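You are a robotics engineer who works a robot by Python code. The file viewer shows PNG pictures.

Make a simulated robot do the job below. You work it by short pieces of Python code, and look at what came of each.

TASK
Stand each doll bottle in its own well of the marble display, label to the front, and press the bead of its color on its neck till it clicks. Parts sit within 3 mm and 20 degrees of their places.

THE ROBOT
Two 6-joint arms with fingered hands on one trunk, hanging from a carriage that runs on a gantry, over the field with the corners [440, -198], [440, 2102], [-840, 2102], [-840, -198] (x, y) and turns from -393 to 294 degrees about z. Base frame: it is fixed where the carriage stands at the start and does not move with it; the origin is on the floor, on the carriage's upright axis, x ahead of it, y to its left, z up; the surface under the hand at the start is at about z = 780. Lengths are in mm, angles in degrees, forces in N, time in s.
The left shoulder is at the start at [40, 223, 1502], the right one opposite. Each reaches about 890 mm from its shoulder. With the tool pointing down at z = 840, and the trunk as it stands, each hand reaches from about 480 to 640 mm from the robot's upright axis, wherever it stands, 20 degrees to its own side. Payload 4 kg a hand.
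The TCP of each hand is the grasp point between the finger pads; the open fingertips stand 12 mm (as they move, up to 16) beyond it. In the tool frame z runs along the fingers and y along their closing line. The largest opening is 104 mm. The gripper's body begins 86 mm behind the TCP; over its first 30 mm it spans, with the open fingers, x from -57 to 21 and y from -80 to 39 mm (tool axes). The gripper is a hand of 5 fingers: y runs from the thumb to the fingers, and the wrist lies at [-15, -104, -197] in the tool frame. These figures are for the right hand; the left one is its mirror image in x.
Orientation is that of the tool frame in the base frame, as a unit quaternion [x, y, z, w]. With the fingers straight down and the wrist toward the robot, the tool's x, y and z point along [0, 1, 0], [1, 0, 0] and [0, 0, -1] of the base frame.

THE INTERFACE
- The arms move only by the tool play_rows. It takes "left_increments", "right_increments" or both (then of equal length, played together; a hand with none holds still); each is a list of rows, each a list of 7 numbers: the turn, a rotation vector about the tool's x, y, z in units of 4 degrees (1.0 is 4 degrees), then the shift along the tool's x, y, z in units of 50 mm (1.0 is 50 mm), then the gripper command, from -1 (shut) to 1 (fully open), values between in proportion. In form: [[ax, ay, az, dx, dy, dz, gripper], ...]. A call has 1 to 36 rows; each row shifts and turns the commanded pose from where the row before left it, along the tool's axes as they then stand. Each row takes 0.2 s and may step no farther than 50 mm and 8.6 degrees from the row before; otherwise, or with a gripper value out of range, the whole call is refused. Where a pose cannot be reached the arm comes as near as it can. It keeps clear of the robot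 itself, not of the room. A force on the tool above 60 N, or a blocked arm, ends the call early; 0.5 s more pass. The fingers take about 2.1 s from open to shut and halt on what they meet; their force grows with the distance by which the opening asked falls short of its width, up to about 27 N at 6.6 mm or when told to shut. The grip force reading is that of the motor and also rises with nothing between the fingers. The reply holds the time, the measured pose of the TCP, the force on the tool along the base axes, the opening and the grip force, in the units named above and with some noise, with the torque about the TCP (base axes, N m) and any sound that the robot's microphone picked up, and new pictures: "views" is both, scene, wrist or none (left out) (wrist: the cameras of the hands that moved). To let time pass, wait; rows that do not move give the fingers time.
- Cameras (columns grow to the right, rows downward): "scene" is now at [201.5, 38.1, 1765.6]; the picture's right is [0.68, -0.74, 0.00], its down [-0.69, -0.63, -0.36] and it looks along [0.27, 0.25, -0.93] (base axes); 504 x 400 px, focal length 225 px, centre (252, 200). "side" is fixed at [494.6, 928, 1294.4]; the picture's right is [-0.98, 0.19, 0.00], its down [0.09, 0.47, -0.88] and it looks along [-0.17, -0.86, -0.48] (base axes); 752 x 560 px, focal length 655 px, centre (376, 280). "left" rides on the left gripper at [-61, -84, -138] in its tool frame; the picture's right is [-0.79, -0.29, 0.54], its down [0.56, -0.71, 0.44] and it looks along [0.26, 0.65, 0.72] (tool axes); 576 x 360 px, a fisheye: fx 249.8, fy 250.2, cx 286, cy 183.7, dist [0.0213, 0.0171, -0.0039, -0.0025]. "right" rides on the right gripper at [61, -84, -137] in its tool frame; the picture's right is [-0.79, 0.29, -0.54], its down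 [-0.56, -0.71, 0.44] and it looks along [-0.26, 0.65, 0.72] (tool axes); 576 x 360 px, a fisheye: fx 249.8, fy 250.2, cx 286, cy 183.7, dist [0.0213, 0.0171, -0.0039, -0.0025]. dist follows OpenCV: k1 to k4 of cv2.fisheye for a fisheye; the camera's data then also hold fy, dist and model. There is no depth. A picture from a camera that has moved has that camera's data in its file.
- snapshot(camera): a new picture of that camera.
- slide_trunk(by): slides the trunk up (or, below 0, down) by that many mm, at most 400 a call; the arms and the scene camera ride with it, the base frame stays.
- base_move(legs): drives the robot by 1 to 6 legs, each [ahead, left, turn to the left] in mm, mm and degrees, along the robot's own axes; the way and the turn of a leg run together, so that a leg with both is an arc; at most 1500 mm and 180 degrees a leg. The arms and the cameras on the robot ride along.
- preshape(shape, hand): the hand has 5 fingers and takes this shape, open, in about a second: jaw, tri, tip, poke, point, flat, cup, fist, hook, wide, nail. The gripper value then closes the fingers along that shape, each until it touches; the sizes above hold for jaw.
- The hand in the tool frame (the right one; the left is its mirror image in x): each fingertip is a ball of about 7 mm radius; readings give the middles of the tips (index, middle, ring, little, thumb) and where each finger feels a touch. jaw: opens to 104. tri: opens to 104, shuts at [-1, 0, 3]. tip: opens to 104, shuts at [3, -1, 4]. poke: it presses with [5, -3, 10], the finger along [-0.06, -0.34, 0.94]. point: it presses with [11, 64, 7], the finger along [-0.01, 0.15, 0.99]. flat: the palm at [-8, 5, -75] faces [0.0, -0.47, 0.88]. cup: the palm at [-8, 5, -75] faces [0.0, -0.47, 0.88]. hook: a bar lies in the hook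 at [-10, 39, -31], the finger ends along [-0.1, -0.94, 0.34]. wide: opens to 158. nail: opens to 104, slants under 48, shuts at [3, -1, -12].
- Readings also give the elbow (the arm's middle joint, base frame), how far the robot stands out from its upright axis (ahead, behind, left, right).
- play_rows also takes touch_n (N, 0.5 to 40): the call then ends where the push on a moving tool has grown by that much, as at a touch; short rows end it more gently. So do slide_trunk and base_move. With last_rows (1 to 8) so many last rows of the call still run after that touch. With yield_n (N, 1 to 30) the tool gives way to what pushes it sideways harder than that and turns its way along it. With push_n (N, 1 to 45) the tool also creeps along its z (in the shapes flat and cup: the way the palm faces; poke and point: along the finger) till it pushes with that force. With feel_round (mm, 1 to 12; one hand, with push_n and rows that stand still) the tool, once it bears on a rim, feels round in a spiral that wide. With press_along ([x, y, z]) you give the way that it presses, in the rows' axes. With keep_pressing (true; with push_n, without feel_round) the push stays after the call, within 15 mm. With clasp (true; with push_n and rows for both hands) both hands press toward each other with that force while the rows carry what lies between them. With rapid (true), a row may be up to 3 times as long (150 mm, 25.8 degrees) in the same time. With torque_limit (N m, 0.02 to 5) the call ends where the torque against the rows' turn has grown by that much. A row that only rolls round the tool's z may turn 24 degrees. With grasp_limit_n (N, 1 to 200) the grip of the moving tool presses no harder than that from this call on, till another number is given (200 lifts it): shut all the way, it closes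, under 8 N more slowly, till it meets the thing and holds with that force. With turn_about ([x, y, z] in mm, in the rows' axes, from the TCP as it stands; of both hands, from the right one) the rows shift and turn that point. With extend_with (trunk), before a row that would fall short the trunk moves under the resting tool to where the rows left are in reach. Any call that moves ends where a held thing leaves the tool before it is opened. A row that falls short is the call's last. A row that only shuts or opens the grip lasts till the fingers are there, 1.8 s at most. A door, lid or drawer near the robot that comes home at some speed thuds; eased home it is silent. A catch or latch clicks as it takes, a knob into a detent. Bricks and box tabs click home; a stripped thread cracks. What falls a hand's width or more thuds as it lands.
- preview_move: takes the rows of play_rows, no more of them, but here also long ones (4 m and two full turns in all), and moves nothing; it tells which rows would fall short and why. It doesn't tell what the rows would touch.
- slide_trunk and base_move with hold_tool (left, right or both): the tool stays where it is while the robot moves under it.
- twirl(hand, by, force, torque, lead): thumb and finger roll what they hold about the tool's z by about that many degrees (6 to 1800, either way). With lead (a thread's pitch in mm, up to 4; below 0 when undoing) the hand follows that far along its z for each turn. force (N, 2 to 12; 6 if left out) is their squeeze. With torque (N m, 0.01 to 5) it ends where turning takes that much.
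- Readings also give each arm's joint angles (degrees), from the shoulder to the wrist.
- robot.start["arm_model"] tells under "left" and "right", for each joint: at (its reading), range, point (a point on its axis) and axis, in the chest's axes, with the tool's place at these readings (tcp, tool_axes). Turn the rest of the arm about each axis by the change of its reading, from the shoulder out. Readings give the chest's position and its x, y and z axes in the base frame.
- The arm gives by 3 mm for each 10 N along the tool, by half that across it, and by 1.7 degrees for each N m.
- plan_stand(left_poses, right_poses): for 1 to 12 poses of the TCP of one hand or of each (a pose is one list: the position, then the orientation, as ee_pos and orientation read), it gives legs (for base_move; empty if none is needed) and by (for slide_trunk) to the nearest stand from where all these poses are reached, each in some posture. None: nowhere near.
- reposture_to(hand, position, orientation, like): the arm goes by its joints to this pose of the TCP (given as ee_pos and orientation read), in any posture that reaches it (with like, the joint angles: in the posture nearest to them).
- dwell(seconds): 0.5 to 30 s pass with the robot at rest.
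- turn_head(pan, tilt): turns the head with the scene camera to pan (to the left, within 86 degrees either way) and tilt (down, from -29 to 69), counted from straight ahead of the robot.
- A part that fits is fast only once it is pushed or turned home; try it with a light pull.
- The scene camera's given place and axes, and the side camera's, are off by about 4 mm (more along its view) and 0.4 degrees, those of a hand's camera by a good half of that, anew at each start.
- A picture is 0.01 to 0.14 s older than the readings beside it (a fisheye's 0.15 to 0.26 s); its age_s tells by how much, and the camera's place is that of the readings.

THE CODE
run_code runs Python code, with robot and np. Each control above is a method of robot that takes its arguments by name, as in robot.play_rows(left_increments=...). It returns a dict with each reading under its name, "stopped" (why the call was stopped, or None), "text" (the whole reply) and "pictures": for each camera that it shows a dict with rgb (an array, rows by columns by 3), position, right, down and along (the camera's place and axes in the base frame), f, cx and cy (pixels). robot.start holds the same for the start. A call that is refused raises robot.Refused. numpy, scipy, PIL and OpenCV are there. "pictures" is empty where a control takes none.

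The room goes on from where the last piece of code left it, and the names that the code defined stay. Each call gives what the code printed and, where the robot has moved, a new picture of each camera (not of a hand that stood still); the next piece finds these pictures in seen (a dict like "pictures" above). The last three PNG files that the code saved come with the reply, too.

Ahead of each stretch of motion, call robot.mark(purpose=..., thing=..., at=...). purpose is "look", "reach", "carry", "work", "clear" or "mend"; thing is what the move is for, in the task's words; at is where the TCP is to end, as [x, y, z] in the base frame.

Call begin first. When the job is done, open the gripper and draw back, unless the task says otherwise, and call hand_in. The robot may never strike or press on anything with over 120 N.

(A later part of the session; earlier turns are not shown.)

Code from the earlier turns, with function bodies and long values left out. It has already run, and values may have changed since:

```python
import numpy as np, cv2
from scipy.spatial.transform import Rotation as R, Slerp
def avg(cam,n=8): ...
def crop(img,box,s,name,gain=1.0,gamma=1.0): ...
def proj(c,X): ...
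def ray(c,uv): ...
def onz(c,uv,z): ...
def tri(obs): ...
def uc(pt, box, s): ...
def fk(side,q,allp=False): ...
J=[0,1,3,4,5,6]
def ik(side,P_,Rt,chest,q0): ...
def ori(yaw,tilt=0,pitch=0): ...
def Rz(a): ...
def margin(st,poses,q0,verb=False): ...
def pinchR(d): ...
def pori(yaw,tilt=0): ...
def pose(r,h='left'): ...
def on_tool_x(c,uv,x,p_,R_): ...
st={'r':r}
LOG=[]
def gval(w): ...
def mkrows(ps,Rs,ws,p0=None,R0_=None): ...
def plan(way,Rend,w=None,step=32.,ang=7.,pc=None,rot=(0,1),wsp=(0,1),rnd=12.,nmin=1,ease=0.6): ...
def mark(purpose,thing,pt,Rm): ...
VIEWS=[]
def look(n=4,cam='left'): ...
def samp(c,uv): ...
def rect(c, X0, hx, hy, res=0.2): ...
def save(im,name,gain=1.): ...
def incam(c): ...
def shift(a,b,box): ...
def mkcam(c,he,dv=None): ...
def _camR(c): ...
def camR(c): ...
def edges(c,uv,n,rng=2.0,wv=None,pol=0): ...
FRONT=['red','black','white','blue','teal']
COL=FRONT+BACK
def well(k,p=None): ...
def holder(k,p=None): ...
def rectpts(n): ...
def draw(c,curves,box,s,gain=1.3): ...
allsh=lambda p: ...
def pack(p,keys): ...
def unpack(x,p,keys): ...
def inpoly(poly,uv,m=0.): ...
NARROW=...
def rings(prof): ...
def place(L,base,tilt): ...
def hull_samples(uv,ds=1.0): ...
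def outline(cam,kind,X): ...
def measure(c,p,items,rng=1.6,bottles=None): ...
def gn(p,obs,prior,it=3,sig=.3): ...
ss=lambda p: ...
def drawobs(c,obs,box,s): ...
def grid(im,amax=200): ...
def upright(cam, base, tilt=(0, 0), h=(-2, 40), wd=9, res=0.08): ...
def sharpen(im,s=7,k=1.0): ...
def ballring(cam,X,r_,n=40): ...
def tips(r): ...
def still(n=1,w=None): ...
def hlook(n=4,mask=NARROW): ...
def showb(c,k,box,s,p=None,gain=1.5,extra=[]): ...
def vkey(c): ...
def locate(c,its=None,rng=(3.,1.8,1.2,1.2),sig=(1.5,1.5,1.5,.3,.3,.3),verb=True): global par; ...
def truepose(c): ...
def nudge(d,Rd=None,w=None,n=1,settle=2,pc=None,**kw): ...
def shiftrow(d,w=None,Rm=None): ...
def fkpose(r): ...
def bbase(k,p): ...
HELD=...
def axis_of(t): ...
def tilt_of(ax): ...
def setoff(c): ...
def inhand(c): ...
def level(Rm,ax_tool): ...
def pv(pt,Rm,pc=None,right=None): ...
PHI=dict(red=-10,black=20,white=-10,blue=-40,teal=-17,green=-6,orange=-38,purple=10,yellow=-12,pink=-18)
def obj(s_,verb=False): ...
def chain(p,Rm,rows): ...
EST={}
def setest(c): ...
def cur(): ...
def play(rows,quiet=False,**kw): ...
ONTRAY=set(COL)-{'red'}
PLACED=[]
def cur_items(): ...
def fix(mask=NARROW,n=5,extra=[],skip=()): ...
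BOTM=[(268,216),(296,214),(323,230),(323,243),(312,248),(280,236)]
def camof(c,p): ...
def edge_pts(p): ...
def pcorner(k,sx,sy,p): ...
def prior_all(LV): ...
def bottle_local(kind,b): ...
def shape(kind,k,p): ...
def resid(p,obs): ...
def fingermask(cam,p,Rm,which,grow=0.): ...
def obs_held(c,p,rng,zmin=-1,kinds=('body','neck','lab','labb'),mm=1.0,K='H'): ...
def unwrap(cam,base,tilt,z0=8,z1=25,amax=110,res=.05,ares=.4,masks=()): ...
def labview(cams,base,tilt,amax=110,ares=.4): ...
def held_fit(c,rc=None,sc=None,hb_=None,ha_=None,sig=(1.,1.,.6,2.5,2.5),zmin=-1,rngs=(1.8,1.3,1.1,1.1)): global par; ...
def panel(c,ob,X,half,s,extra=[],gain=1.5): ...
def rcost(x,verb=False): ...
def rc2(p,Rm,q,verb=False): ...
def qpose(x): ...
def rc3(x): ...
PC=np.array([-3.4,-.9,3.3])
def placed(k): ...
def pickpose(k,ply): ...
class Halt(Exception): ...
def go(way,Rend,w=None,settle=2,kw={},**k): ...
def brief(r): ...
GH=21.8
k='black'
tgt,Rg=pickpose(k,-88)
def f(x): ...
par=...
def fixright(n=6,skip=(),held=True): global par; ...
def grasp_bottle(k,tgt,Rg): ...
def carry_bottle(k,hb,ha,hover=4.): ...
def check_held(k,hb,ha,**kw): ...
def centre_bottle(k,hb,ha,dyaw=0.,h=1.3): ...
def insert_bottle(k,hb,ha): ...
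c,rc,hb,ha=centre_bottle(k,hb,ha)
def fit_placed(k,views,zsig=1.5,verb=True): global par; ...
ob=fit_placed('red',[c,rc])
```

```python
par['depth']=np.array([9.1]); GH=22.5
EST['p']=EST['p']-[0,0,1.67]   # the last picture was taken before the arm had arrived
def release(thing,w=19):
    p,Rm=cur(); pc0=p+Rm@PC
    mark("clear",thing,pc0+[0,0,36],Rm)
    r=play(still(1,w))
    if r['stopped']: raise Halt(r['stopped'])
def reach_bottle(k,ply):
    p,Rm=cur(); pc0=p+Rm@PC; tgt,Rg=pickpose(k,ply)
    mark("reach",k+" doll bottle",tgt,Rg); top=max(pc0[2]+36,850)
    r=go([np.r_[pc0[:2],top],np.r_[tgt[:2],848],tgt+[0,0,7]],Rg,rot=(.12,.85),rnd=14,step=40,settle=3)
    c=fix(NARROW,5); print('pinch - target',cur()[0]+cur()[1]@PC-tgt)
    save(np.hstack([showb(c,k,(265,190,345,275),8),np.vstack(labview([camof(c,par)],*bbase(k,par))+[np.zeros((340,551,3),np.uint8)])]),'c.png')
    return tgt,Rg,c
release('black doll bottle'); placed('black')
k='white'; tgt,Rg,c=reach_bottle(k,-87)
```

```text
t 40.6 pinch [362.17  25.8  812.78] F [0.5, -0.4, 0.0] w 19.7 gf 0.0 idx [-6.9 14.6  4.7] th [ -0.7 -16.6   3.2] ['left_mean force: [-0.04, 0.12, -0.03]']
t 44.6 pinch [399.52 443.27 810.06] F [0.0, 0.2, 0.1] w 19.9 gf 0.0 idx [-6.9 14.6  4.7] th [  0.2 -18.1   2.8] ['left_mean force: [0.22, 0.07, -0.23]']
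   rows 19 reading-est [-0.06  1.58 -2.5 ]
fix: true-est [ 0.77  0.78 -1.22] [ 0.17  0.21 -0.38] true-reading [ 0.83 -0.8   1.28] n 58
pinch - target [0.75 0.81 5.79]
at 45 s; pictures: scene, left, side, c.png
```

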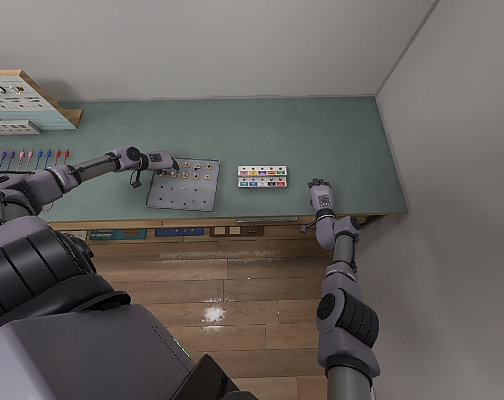

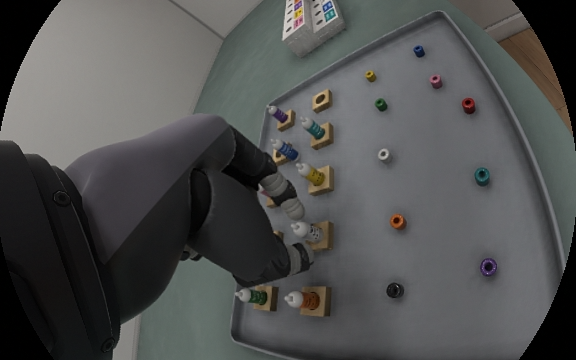

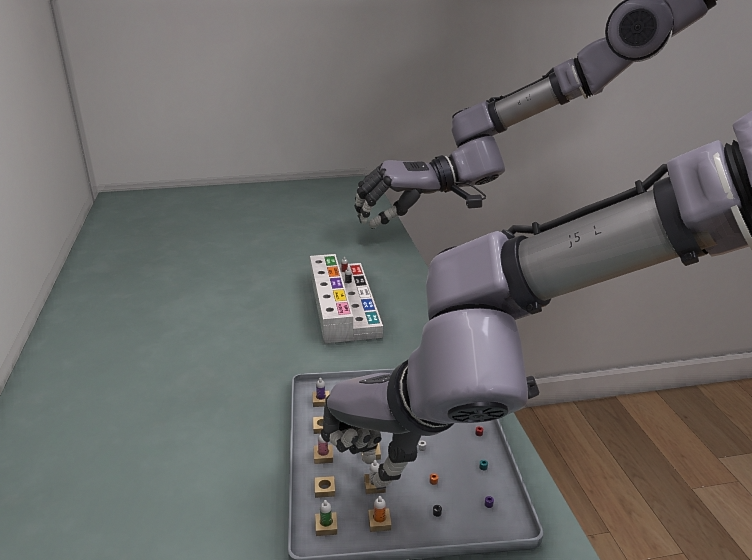

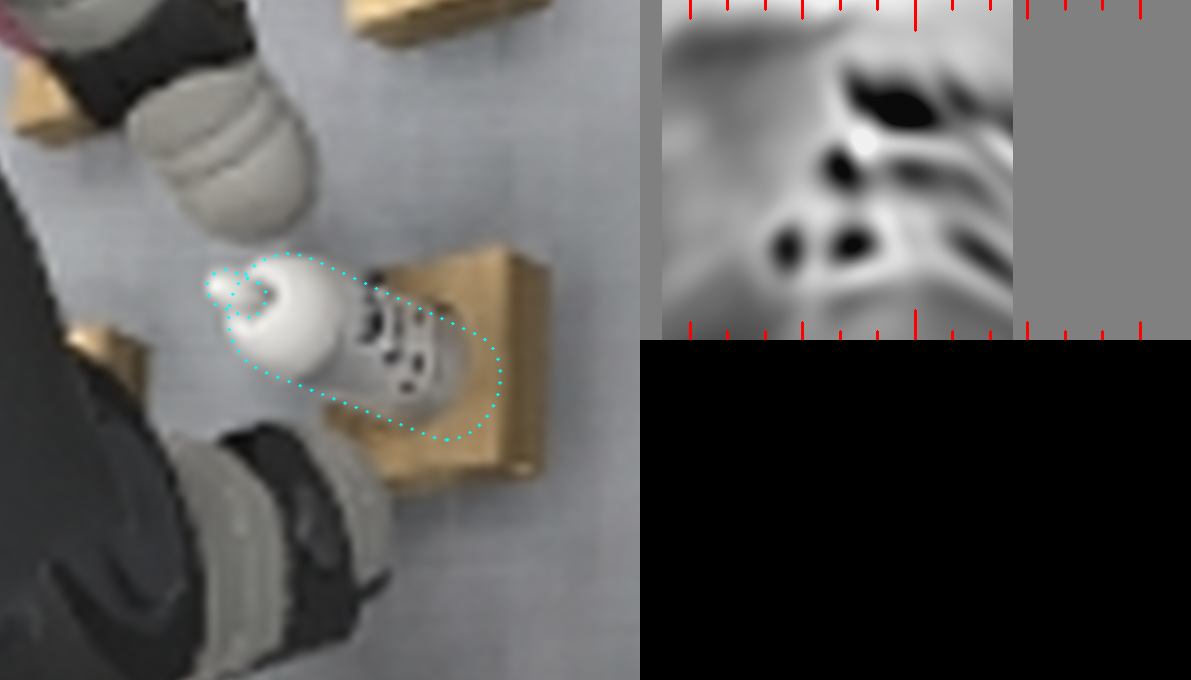

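```python
def carry_bottle(k,hb,ha,hover=2.8,pre=(0.2,-1.3,-.6)):
    p,Rm=cur(); w_=well(k)+pre; Rp=Rz(-.9-PHI[k])@level(Rm,ha); b0=p+Rm@hb
    mark("carry",k+" doll bottle",well(k)+[0,0,GH-9],Rp)
    ONTRAY.discard(k); top=833 if k in FRONT else 858
    r=go([np.r_[b0[:2],830],np.r_[w_[:2],top+3],w_+[0,0,hover]],Rp,pc=hb,rot=(.15,.85),rnd=14,step=40,settle=3)
def insert_bottle(k,hb,ha,lim=1.0):
    p,Rm=cur(); d=well(k)-(p+Rm@hb)
    if np.hypot(*d[:2])>lim: raise Halt('off by %s'%d)
    dz=-d[2]+9.3
    rows=[shiftrow((d[0],d[1],-.4))]+[shiftrow((0,0,-(dz-2.4)/3))]*3+[shiftrow((0,0,-1.))]*2+still(1)
    r=play(rows,touch_n=2.5)
    c=fix(HELD,4,[BOTM],skip=[('well',k)]); rc=fixright(4,skip=[k])
    ob=held_fit(c,rc,hb_=hb,ha_=ha,zmin=well(k)[2]+1.5); e=par['H'][:3]-well(k); print('foot - well',e)
    save(np.hstack([panel(x,ob,par['H'][:3]+[0,0,15],28,11,[shape('well',k,par)]) for x in (c,rc)]),'b.png')
    if e[2]>-7.6: raise Halt('not down')
PHI['white']=2
hb,ha=grasp_bottle(k,tgt,Rg)
carry_bottle(k,hb,ha)
c,rc,hb,ha=check_held(k,hb,ha)
```

```text
t 46.4 pinch [400.43 441.12 804.96] F [0.1, 0.3, 0.0] w 8.4 gf 8.5 idx [-6.   8.9  4.1] th [  0.9 -10.8   2.5] ['left_mean force: [0.08, -0.1, 0.4]', 'left_touch: [[-5.5, 3.7, 3.6], -, -, -, [-1.3, -5.7, 3.2]]']
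t 50.2 pinch [362.42  62.26 826.65] F [-0.3, 0.0, 0.0] w 7.2 gf 8.4 idx [-6.   8.9  4.1] th [ -0.9 -11.    3.5] ['left_mean force: [0.08, -0.34, -0.09]', 'left_touch: [[-4.7, 3.7, 4.5], -, -, -, [-1.1, -5.8, 3.0]]']
   rows 18 reading-est [-0.25 -1.35  1.73]
fix: true-est [ 0.98 -0.52  1.78] [-0.38  0.03  0.09] true-reading [1.23 0.83 0.04] n 20
right cam moved [-0.14  0.03 -0.07  0.01  0.01 -0.01] 0.21
held [363.4   63.85 804.67   0.94  -0.55] moved in hand [-0.24  0.92  0.48  0.91 -0.92] sd [0.27 0.2  0.16 0.69 0.55] 0.29
foot - well [ 0.92 -1.08  4.46]
at 50 s; pictures: scene, left, side, a.png
```

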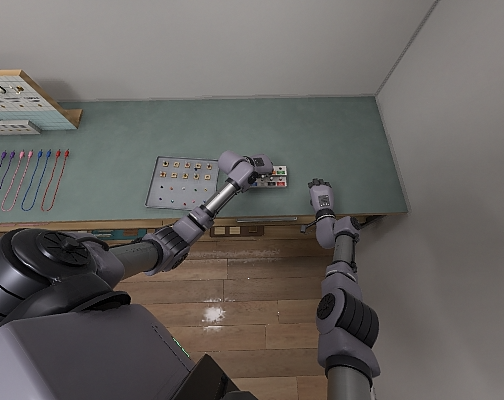

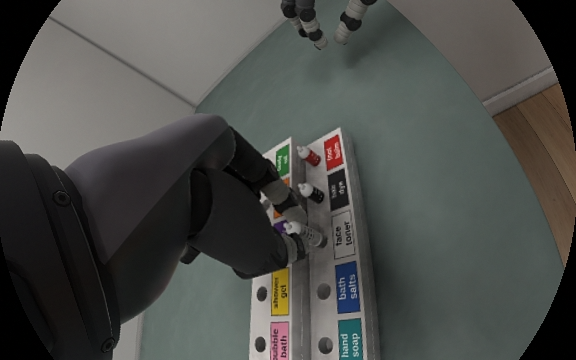

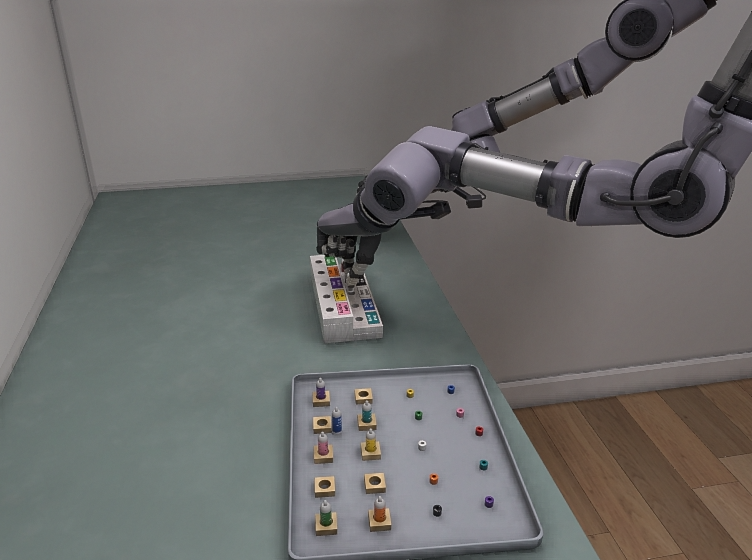

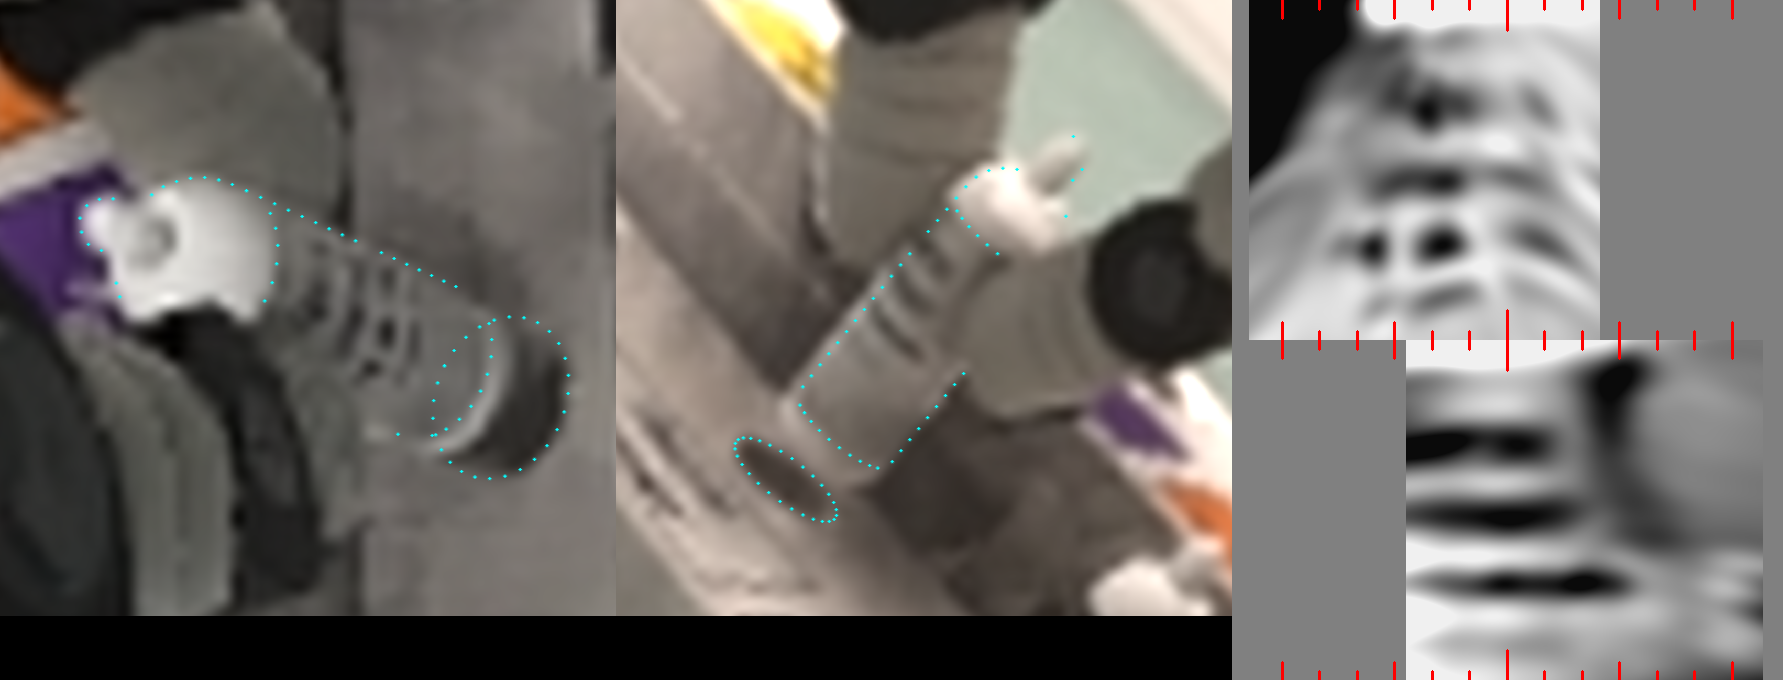

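```python
c,rc,hb,ha=centre_bottle(k,hb,ha,dyaw=6)
insert_bottle(k,hb,ha)
```

```text
t 51.5 pinch [363.27  63.74 822.68] F [-0.2, 0.6, 0.4] w 7.2 gf 8.0 idx [-6.   8.9  4.1] th [ -0.9 -11.    3.5] ['left_mean force: [0.16, 0.17, 0.12]', 'left_touch: [[-4.6, 4.1, 4.6], -, -, -, [-0.7, -5.5, 2.9]]']
   rows 6 reading-est [ 0.81 -0.64 -0.83]
fix: true-est [ 0.39 -0.66 -0.65] [ 0.35 -0.4   0.28] true-reading [-0.43 -0.02  0.18] n 20
right cam moved [-0.04 -0.12 -0.02  0.   -0.01 -0.  ] 0.23
held [363.07  64.38 800.79  -0.35  -0.11] moved in hand [ 0.02 -0.03 -0.05  0.05  0.24] sd [0.25 0.19 0.14 0.6  0.49] 0.29
foot - well [ 0.59 -0.55  0.58]
t 52.8 pinch [362.97  64.34 821.58] F [0.0, 0.1, 0.4] w 7.2 gf 8.3 idx [-6.   8.9  4.1] th [ -0.9 -11.    3.5] ['left_touch: [[-5.0, 4.3, 4.6], -, -, -, [-1.0, -5.8, 2.5]]', "stopped in row 4 (left hand): the force on the tool changed by as much as was asked; the commanded pose now lies on the row's line, as far along as the tool got"]
fix: true-est [ 0.15 -0.02 -0.26] [ 0.   -0.03 -0.04] true-reading [ 0.45  0.18 -0.06] n 20
right cam moved [-0.06  0.   -0.05 -0.   -0.    0.  ] 0.21
held [363.22  65.68 799.41   1.1   -0.98] moved in hand [-0.4   0.49 -0.04  1.42 -0.86] sd [0.28 0.25 0.15 0.65 0.6 ] 0.3
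foot - well [ 0.74  0.75 -0.8 ]
Traceback (most recent call last):
  File "code57", line 3, in <module>
    insert_bottle(k,hb,ha)
    ~~~~~~~~~~~~~^^^^^^^^^
  File "code56", line 16, in insert_bottle
    if e[2]>-7.6: raise Halt('not down')
                  ^^^^^^^^^^^^^^^^^^^^^^
Halt: not down
at 53 s; pictures: scene, left, side, a.png, b.png
```

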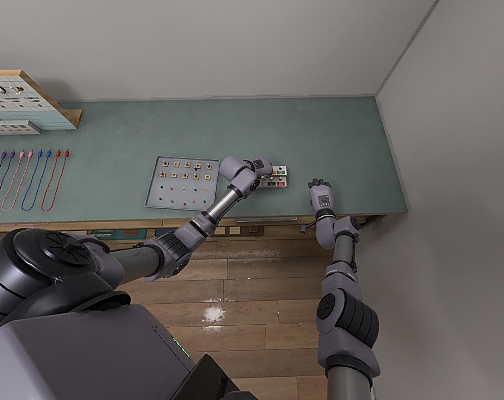

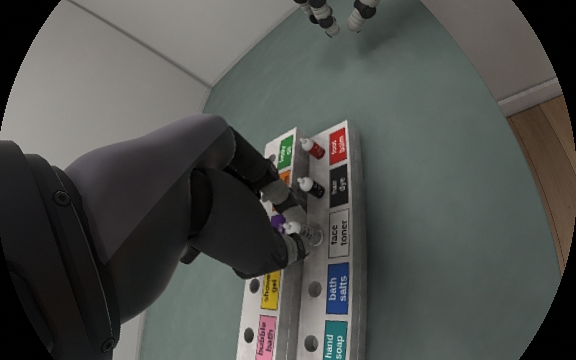

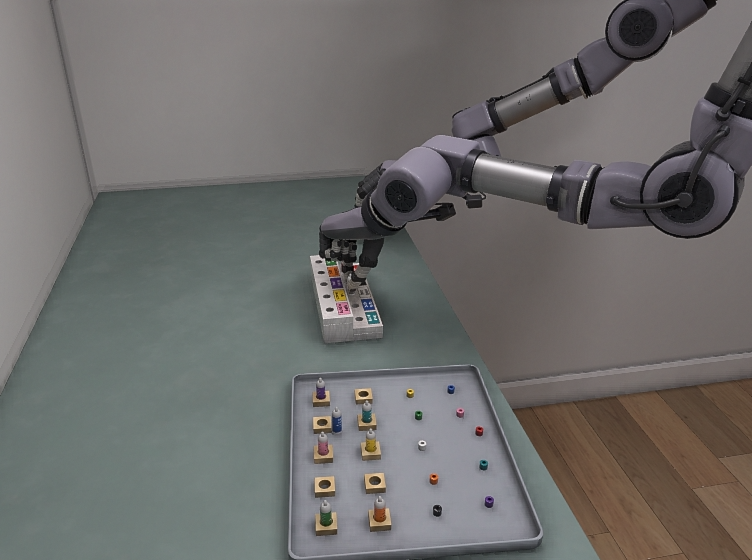

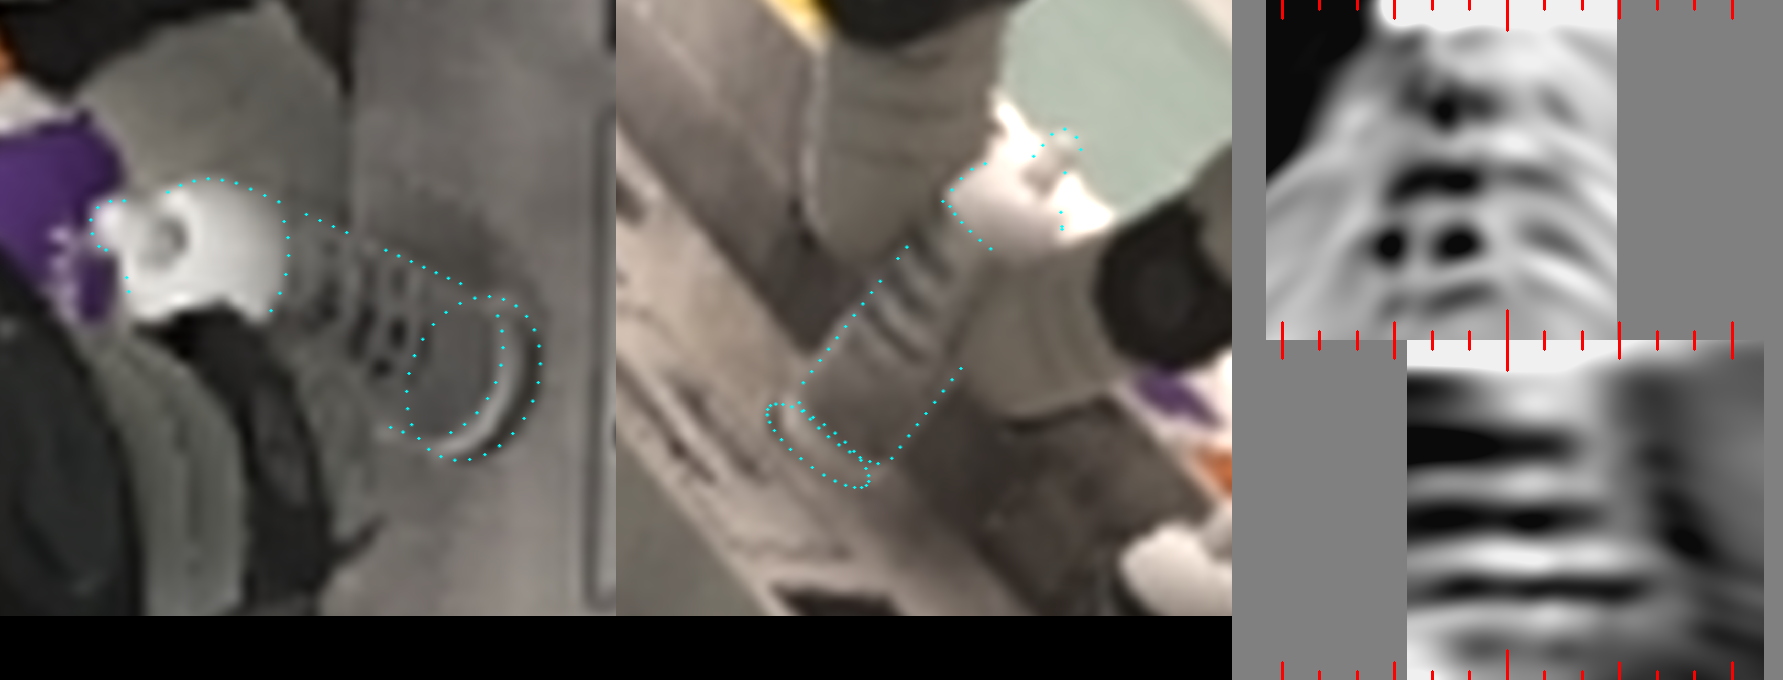

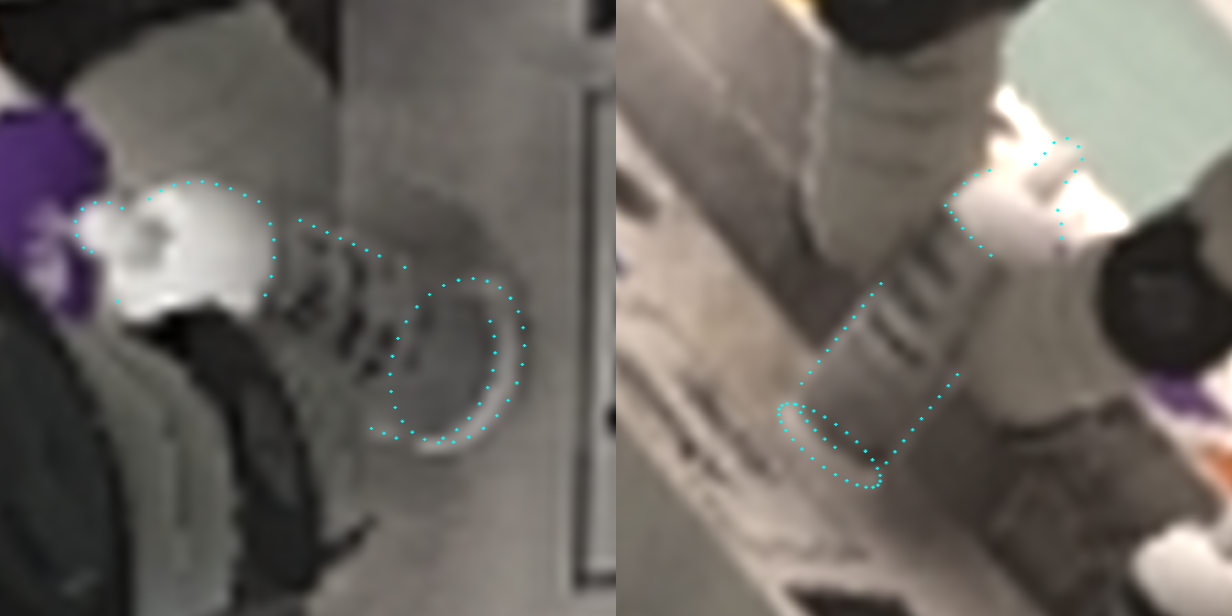

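```python
def jac(q):
    p0,R0_=fk('left',q); Jm=np.zeros((6,6))
    for n_,j in enumerate(J):
        q2=np.array(q,float); q2[j]+=.01; p1,R1=fk('left',q2)
        Jm[:,n_]=np.r_[p1-p0,R.from_matrix(R1@R0_.T).as_rotvec(degrees=True)]/.01
    Ca=np.array(st['r']['chest axes']).T; return np.vstack([Ca@Jm[:3],Ca@Jm[3:]])
def fastik(p,Rm,q):
    Ca=np.array(st['r']['chest axes']).T; ch_=np.array(st['r']['chest position']); q=np.array(q,float)
    for _ in range(12):
        a_,b_=fk('left',q); e=np.r_[p-ch_-Ca@a_,R.from_matrix(Rm@(Ca@b_).T).as_rotvec(degrees=True)]
        if np.abs(e).max()<1e-3: break
        dq=np.linalg.solve(jac(q),e); q[J]+=dq*min(1,15/np.abs(dq).max())
    return q
FX=[v for v in VIEWS if 'est' in v]
for v in FX:
    q=np.array(v['state']['left_joint angles']); pt,Rt=truepose(v); pe,Re=v['est']
    e=np.r_[pt-pe,R.from_matrix(Rt@Re.T).as_rotvec(degrees=True)]; Jm=jac(q)
    li=[i for i,l in enumerate(LOG) if l[2] is v['state']]
    s=''
    if li:
        rows_=[x for x in LOG[li[0]][0]]; 
        # joint steps of the last moving row and of the whole call
        tot=np.zeros(6); last=None
        for x in rows_:
            if np.abs(x[:6]).max()>1e-9: last=np.linalg.solve(Jm,np.r_[Rt@np.array(x[3:6])*50,Rt@np.array(x[:3])*4]); tot+=last
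        s='last row %s stop %s'%(last,bool(LOG[li[0]][2]['stopped']))
    print(v['state']['clock'],'dq err',np.linalg.solve(Jm,e),s,' read-true',(q-fastik(pt,Rt,q))[J])
print(jac(st['r']['left_joint angles']))
```

```text
19.6 dq err [-0.18 -0.1   0.22  0.04 -0.03 -0.2 ] last row [ 0.46  0.04 -3.3   0.84  2.73 -1.13] stop False  read-true [-0.07  0.    0.14 -0.08 -0.1   0.13]
20.9 dq err [-0.15  0.02  0.17 -0.01  0.07  0.02] last row [ 0.59 -0.4  -1.04 -2.14 -0.27  2.37] stop False  read-true [-0.12 -0.05  0.06 -0.08 -0.01  0.01]
23.1 dq err [-0.01  0.01 -0.07  0.05  0.11  0.02] last row [ 0.07  0.01 -0.42  0.07  0.35 -0.08] stop True  read-true [-0.11 -0.01  0.13 -0.11 -0.07  0.04]
28.1 dq err [ 0.16  0.1  -0.25  0.22  0.12 -0.08]   read-true [-0.18 -0.01  0.12 -0.12 -0.    0.15]
31.4 dq err [ 0.19 -0.31 -0.13 -0.35 -0.12 -0.14] last row [ 1.36 -1.81 -2.98  1.02  0.96 -3.33] stop False  read-true [-0.06 -0.07  0.09 -0.18  0.04  0.07]
36.4 dq err [-0.3   0.08  0.46 -0.14  0.01  0.51] last row [ 0.35 -0.09 -3.16  0.6   2.67 -1.11] stop False  read-true [-0.01 -0.    0.1   0.05 -0.13  0.  ]
37.6 dq err [ 0.12  0.   -0.08 -0.   -0.11 -0.08] last row [ 0.42 -0.07 -0.76  0.02 -0.02 -0.02] stop False  read-true [-0.08 -0.07  0.07 -0.29 -0.06  0.12]
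39.1 dq err [-0.02 -0.03  0.34 -0.22 -0.34  0.18] last row [ 0.05 -0.01 -0.35  0.07  0.29 -0.12] stop False  read-true [-0.02 -0.08 -0.33 -0.1   0.29 -0.11]
44.6 dq err [ 0.67 -0.28 -0.72  0.   -1.03 -0.64] last row [ 3.36 -3.61 -3.25 -2.07 -2.73 -2.07] stop False  read-true [ 0.06 -0.14 -0.17 -0.01 -0.05 -0.15]
50.2 dq err [0.02 0.18 0.19 0.39 0.05 0.12] last row [ 0.34 -0.25 -3.09  0.57  2.53 -1.35] stop False  read-true [-0.05 -0.01  0.17  0.04  0.   -0.04]
51.5 dq err [ 0.09 -0.39 -0.32 -1.13  0.33  0.31] last row [-0.39 -0.59 -0.05 -2.17  1.06  2.2 ] stop False  read-true [-0.04 -0.01  0.16  0.16 -0.12 -0.09]
52.8 dq err [ 0.02  0.01 -0.07  0.04  0.06 -0.08] last row [ 0.02 -0.01 -0.2   0.03  0.18 -0.06] stop True  read-true [-0.08  0.03  0.12  0.04  0.02  0.04]
[[ 7.    7.43  2.42 -2.37  2.62 -0.49]
 [-6.77  7.93 -3.14 -2.51 -1.99 -0.45]
 [ 8.87  1.19  7.5  -0.58  2.1   0.07]
 [-0.69  0.71 -0.68 -0.73 -0.68 -0.41]
 [-0.72 -0.69 -0.72  0.69 -0.71  0.56]
 [ 0.    0.14 -0.08 -0.01  0.17  0.72]]
at 53 s; pictures: none, as the robot has not moved
```

```python
i0=[i for i,l in enumerate(LOG) if l[2]['stopped'] and 'now the measured' in l[2]['stopped']][0]
p,Rm=pose(LOG[i0][2])
for rows_,kw,r_ in LOG[i0+1:-1]:
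    qs=[]; q=np.array(r_['left_joint angles'])
    mv=[i for i,x in enumerate(rows_) if np.abs(x[:6]).max()>1e-9]
    pe,Re=chain(p,Rm,rows_); qe=fastik(pe,Re,q)
    d=[]
    if mv:
        for back in (2,1):
            pb,Rb=chain(p,Rm,rows_[:max(mv[-1]+1-back,0)]); d.append((qe-fastik(pb,Rb,qe))[J])
    p,Rm=pe,Re
    print(r_['clock'],'read-cmd',pose(r_)[0]-p,R.from_matrix(pose(r_)[1]@Rm.T).as_rotvec(degrees=True),'q',(q-qe)[J], 'last',d[1] if d else '')
    for v in FX:
        if v['state'] is r_:
            pt,Rt=truepose(v); print('     true-cmd',pt-p,R.from_matrix(Rt@Rm.T).as_rotvec(degrees=True),'q',(fastik(pt,Rt,qe)-qe)[J])
v=FX[-1]; pt,Rt=truepose(v); p,Rm=chain(p,Rm,LOG[-1][0][:1]); print(pt-p,R.from_matrix(Rt@Rm.T).as_rotvec(degrees=True))
```

```text
31.4 read-cmd [ 1.05 -0.23 -1.16] [ 0.   -0.02 -0.05] q [ 0.36 -0.34 -0.33 -0.13 -0.03 -0.41] last [ 1.36 -1.92 -2.9   0.94  0.86 -3.34]
     true-cmd [ 1.29 -0.91 -1.16] [ 0.06 -0.08 -0.03] q [ 0.42 -0.27 -0.43  0.05 -0.08 -0.48]
33.2 read-cmd [ 1.02 -0.34  0.04] [ 0.27 -0.2  -0.07] q [ 0.12 -0.12 -0.1  -0.46 -0.18 -0.01] last [ 0.22 -0.26 -0.62  0.42  0.27 -0.71]
36.4 read-cmd [ 0.51  1.46 -1.32] [ 0.12 -0.07  0.31] q [-0.02  0.04 -0.09 -0.1   0.23  0.31] last [ 0.27 -0.09 -3.05  0.55  2.65 -1.07]
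     true-cmd [ 0.95  0.54 -0.72] [-0.07 -0.05  0.35] q [-0.01  0.04 -0.19 -0.15  0.36  0.31]
37.6 read-cmd [ 0.93 -0.47 -0.29] [ 0.14 -0.05  0.22] q [ 0.04 -0.02 -0.2  -0.43  0.18  0.35] last [ 0.42 -0.07 -0.75  0.02 -0.02 -0.02]
     true-cmd [ 1.37  0.25 -0.37] [ 0.   -0.05  0.26] q [ 0.11  0.05 -0.27 -0.14  0.25  0.23]
39.1 read-cmd [ 1.36 -0.4  -1.19] [ 0.14 -0.05  0.22] q [ 0.08 -0.07 -0.27 -0.46  0.2   0.3 ] last [ 0.05 -0.01 -0.35  0.07  0.28 -0.12]
     true-cmd [1.4  0.24 1.31] [ 0.09 -0.07  0.28] q [ 0.1   0.02  0.06 -0.36 -0.08  0.41]
40.6 read-cmd [ 1.36 -0.1  -1.09] [ 0.14 -0.05  0.22] q [ 0.08 -0.07 -0.17 -0.46  0.2   0.3 ] last 
44.6 read-cmd [-0.69  2.01 -2.15] [ 0.3   0.27 -0.06] q [ 0.27 -0.29 -0.41 -0.57 -0.44  0.1 ] last [ 3.5  -3.99 -3.02 -3.16 -2.96 -1.21]
     true-cmd [ 0.13  1.21 -0.87] [ 0.26  0.14 -0.1 ] q [ 0.21 -0.15 -0.24 -0.56 -0.39  0.25]
46.4 read-cmd [ 0.96  0.72 -1.46] [-0.02  0.4  -0.  ] q [ 0.48 -0.2  -0.7   0.56 -0.71 -0.56] last [ 0.44 -0.68 -0.41 -0.44 -0.11 -0.19]
50.2 read-cmd [-0.71 -0.14 -0.79] [-0.17  0.19 -0.14] q [-0.02  0.2  -0.    0.49  0.07 -0.11] last [ 0.27 -0.25 -3.    0.51  2.54 -1.27]
     true-cmd [ 0.51  0.69 -0.75] [-0.11  0.18 -0.  ] q [ 0.04  0.21 -0.18  0.45  0.07 -0.08]
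51.5 read-cmd [ 1.32  0.04 -1.58] [ 0.25 -0.17  0.22] q [ 0.08 -0.19 -0.31 -0.52  0.27  0.16] last [-0.4  -0.59 -0.01 -2.13  1.06  2.15]
     true-cmd [ 0.89  0.03 -1.4 ] [ 0.23 -0.23  0.27] q [ 0.12 -0.18 -0.46 -0.68  0.38  0.25]
[ 2.05  0.28 -2.34] [ 0.25 -0.19  0.18]
at 53 s; pictures: none, as the robot has not moved
```

```python
robot.mark(purpose="mend",thing="white doll bottle",at=(well(k)+[2.7,.5,17.5]).round(1).tolist())
c=VIEWS[-2]; hb,ha=inhand(c)
r=play([shiftrow((-.2,-.2,1.)),shiftrow((-.4,-.4,.6)),shiftrow((-.15,-.15,.1))]+still(4))
c,rc,hb,ha=check_held(k,hb,ha,sig=(.5,.5,.4,1.5,1.5))
crop(c['rgb'],(290,215,335,255),20,'b.png',2.)
```

```text
t 54.2 pinch [362.87  62.24 824.48] F [0.7, 0.0, 0.4] w 7.2 gf 8.4 idx [-6.   8.9  4.1] th [ -0.9 -11.    3.5] ['left_mean force: [0.43, -0.27, 0.12]', 'left_touch: [[-4.9, 3.9, 3.3], -, -, -, [-0.1, -6.4, 3.4]]']
fix: true-est [-0.33 -0.15  1.22] [ 0.01 -0.04  0.05] true-reading [-0.53  1.38 -0.04] n 20
right cam moved [ 0.03  0.06  0.09 -0.   -0.   -0.  ] 0.21
held [362.19  64.6  802.47   0.24  -0.89] moved in hand [ 0.03 -0.18  0.15 -0.82  0.11] sd [0.26 0.19 0.13 0.61 0.49] 0.31
foot - well [-0.29 -0.32  2.27]
at 54 s; pictures: scene, left, side, a.png, b.png
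```

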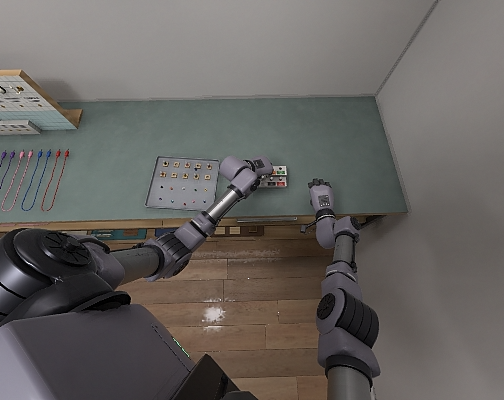

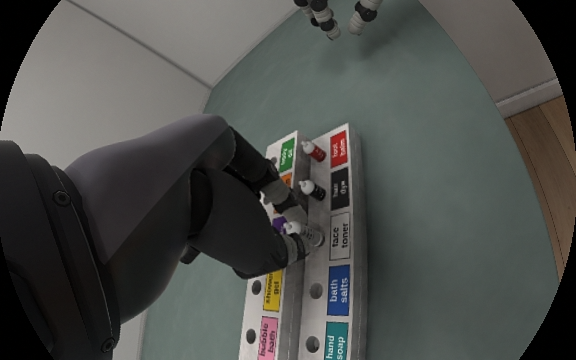

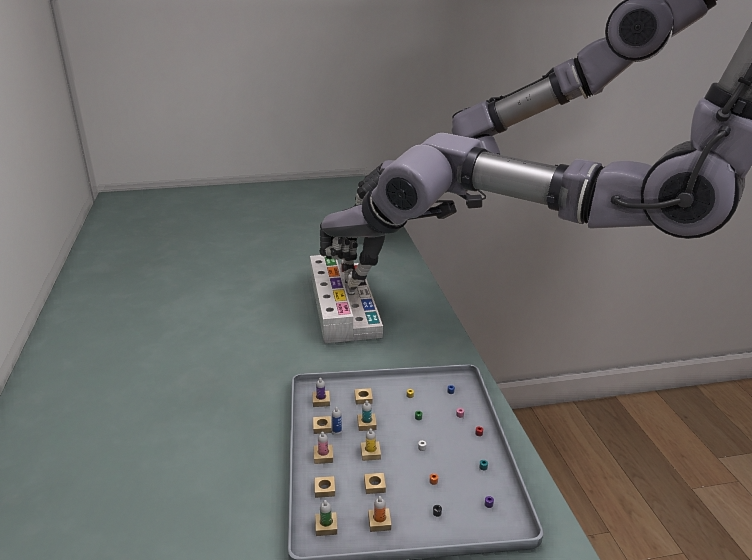

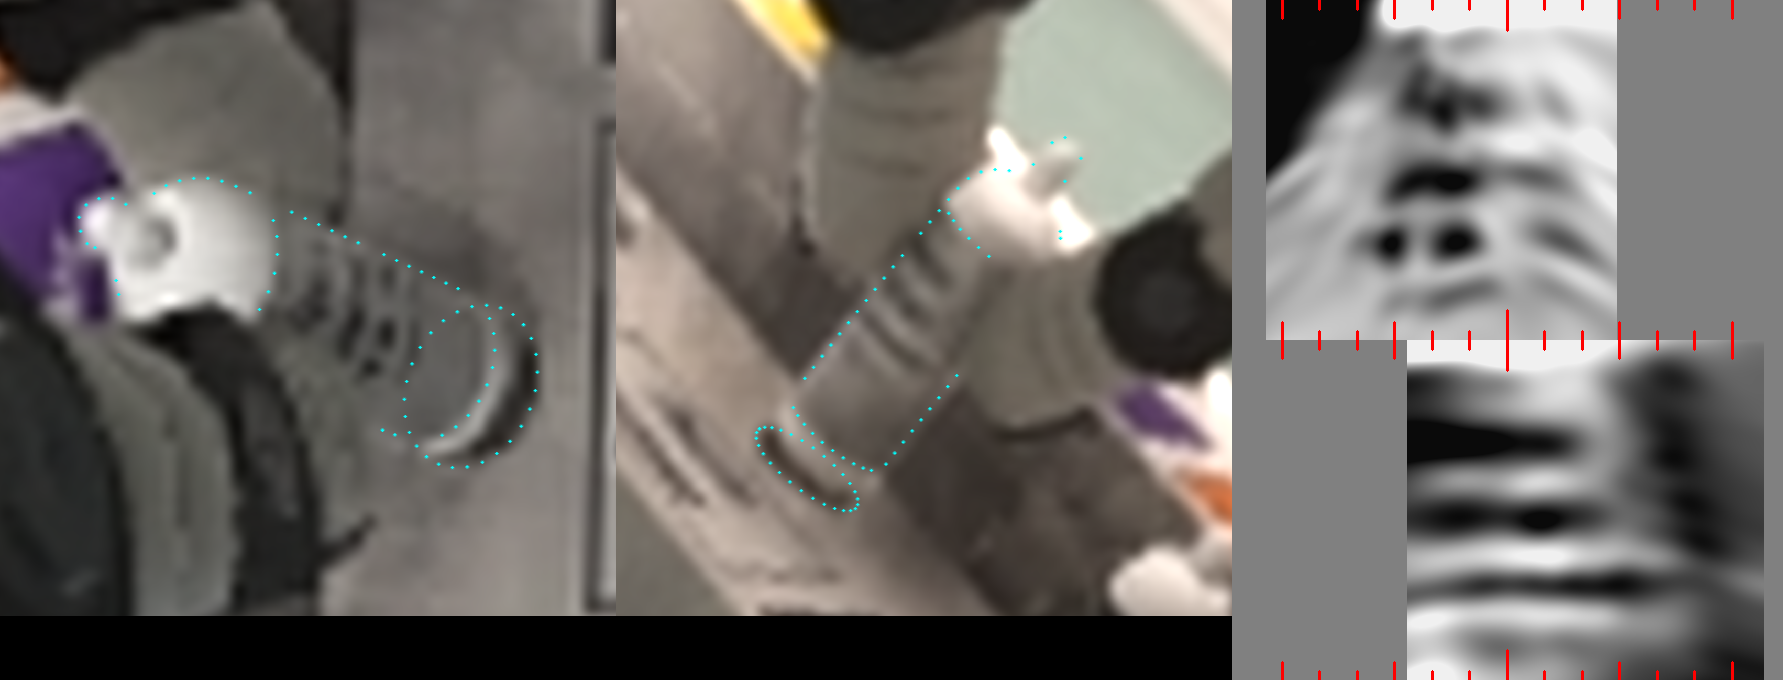

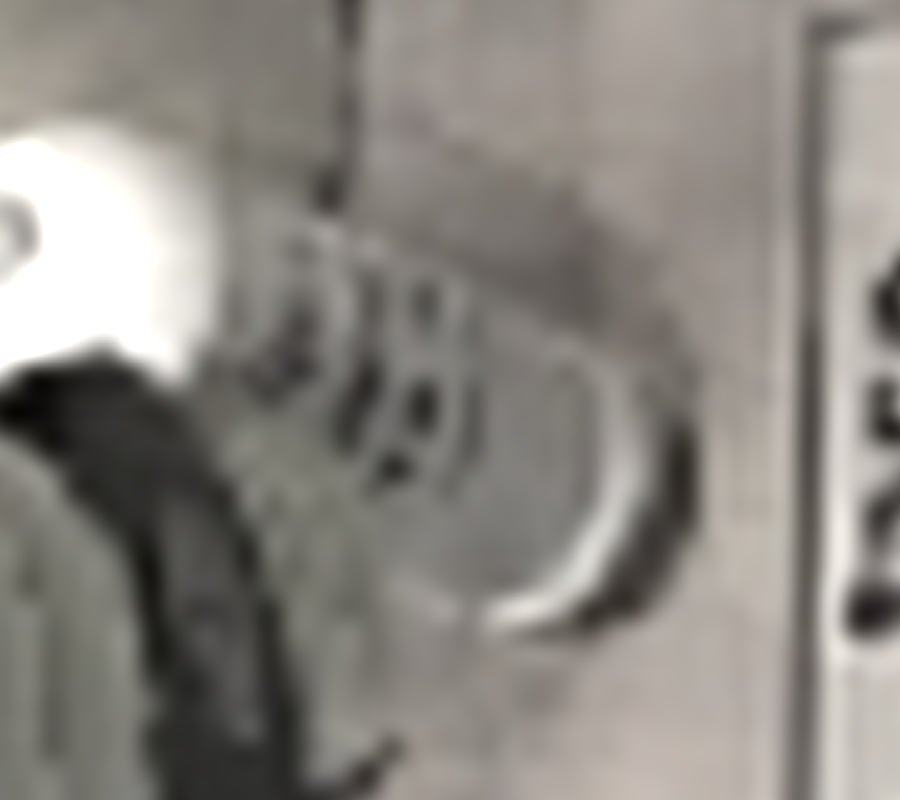

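```python
def insert_bottle(k,hb,ha,lim=1.0,gain=1.,extra=0.):
    p,Rm=cur(); d=well(k)-(p+Rm@hb)
    if np.hypot(*d[:2])>lim: raise Halt('off by %s'%d)
    dz=-d[2]+9.2+extra
    rows=[shiftrow((gain*d[0],gain*d[1],-.3)),shiftrow((0,0,-1.)),shiftrow((0,0,-1.5))]+[shiftrow((0,0,-(dz-4.8)/2))]*2+[shiftrow((0,0,-1.3)),shiftrow((0,0,-.7))]+still(1)
    r=play(rows,touch_n=2.5)
    c=fix(HELD,4,[BOTM],skip=[('well',k)]); rc=fixright(4,skip=[k])
    ob=held_fit(c,rc,hb_=hb,ha_=ha,zmin=well(k)[2]+1.5); e=par['H'][:3]-well(k); print('foot - well',e)
    save(np.hstack([panel(x,ob,par['H'][:3]+[0,0,15],28,11,[shape('well',k,par)]) for x in (c,rc)]),'b.png')
    if e[2]>-7.8: raise Halt('not down')
mark("carry","white doll bottle",well(k)+[0,0,GH-9],cur()[1])
insert_bottle(k,hb,ha,gain=0,extra=.5)
```

```text
t 56.0 pinch [362.97  63.53 813.58] F [-1.1, 0.4, 1.0] w 7.2 gf 7.9 idx [-6.   8.9  4.1] th [ -0.9 -11.    3.5] ['left_touch: [[-5.4, 4.5, 4.3], -, -, -, [-0.3, -6.3, 3.3]]']
fix: true-est [0.28 0.33 0.4 ] [-0.04  0.11 -0.02] true-reading [-0.35  0.41 -0.71] n 20
right cam moved [ 0.01  0.   -0.03 -0.   -0.    0.  ] 0.2
held [362.54  64.75 791.29  -0.29  -0.25] moved in hand [ 0.11 -0.17  0.38 -0.64  0.6 ] sd [0.5  0.36 0.18 1.1  0.8 ] 0.16
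foot - well [ 0.06 -0.18 -8.91]
at 56 s; pictures: scene, left, side, b.png
```

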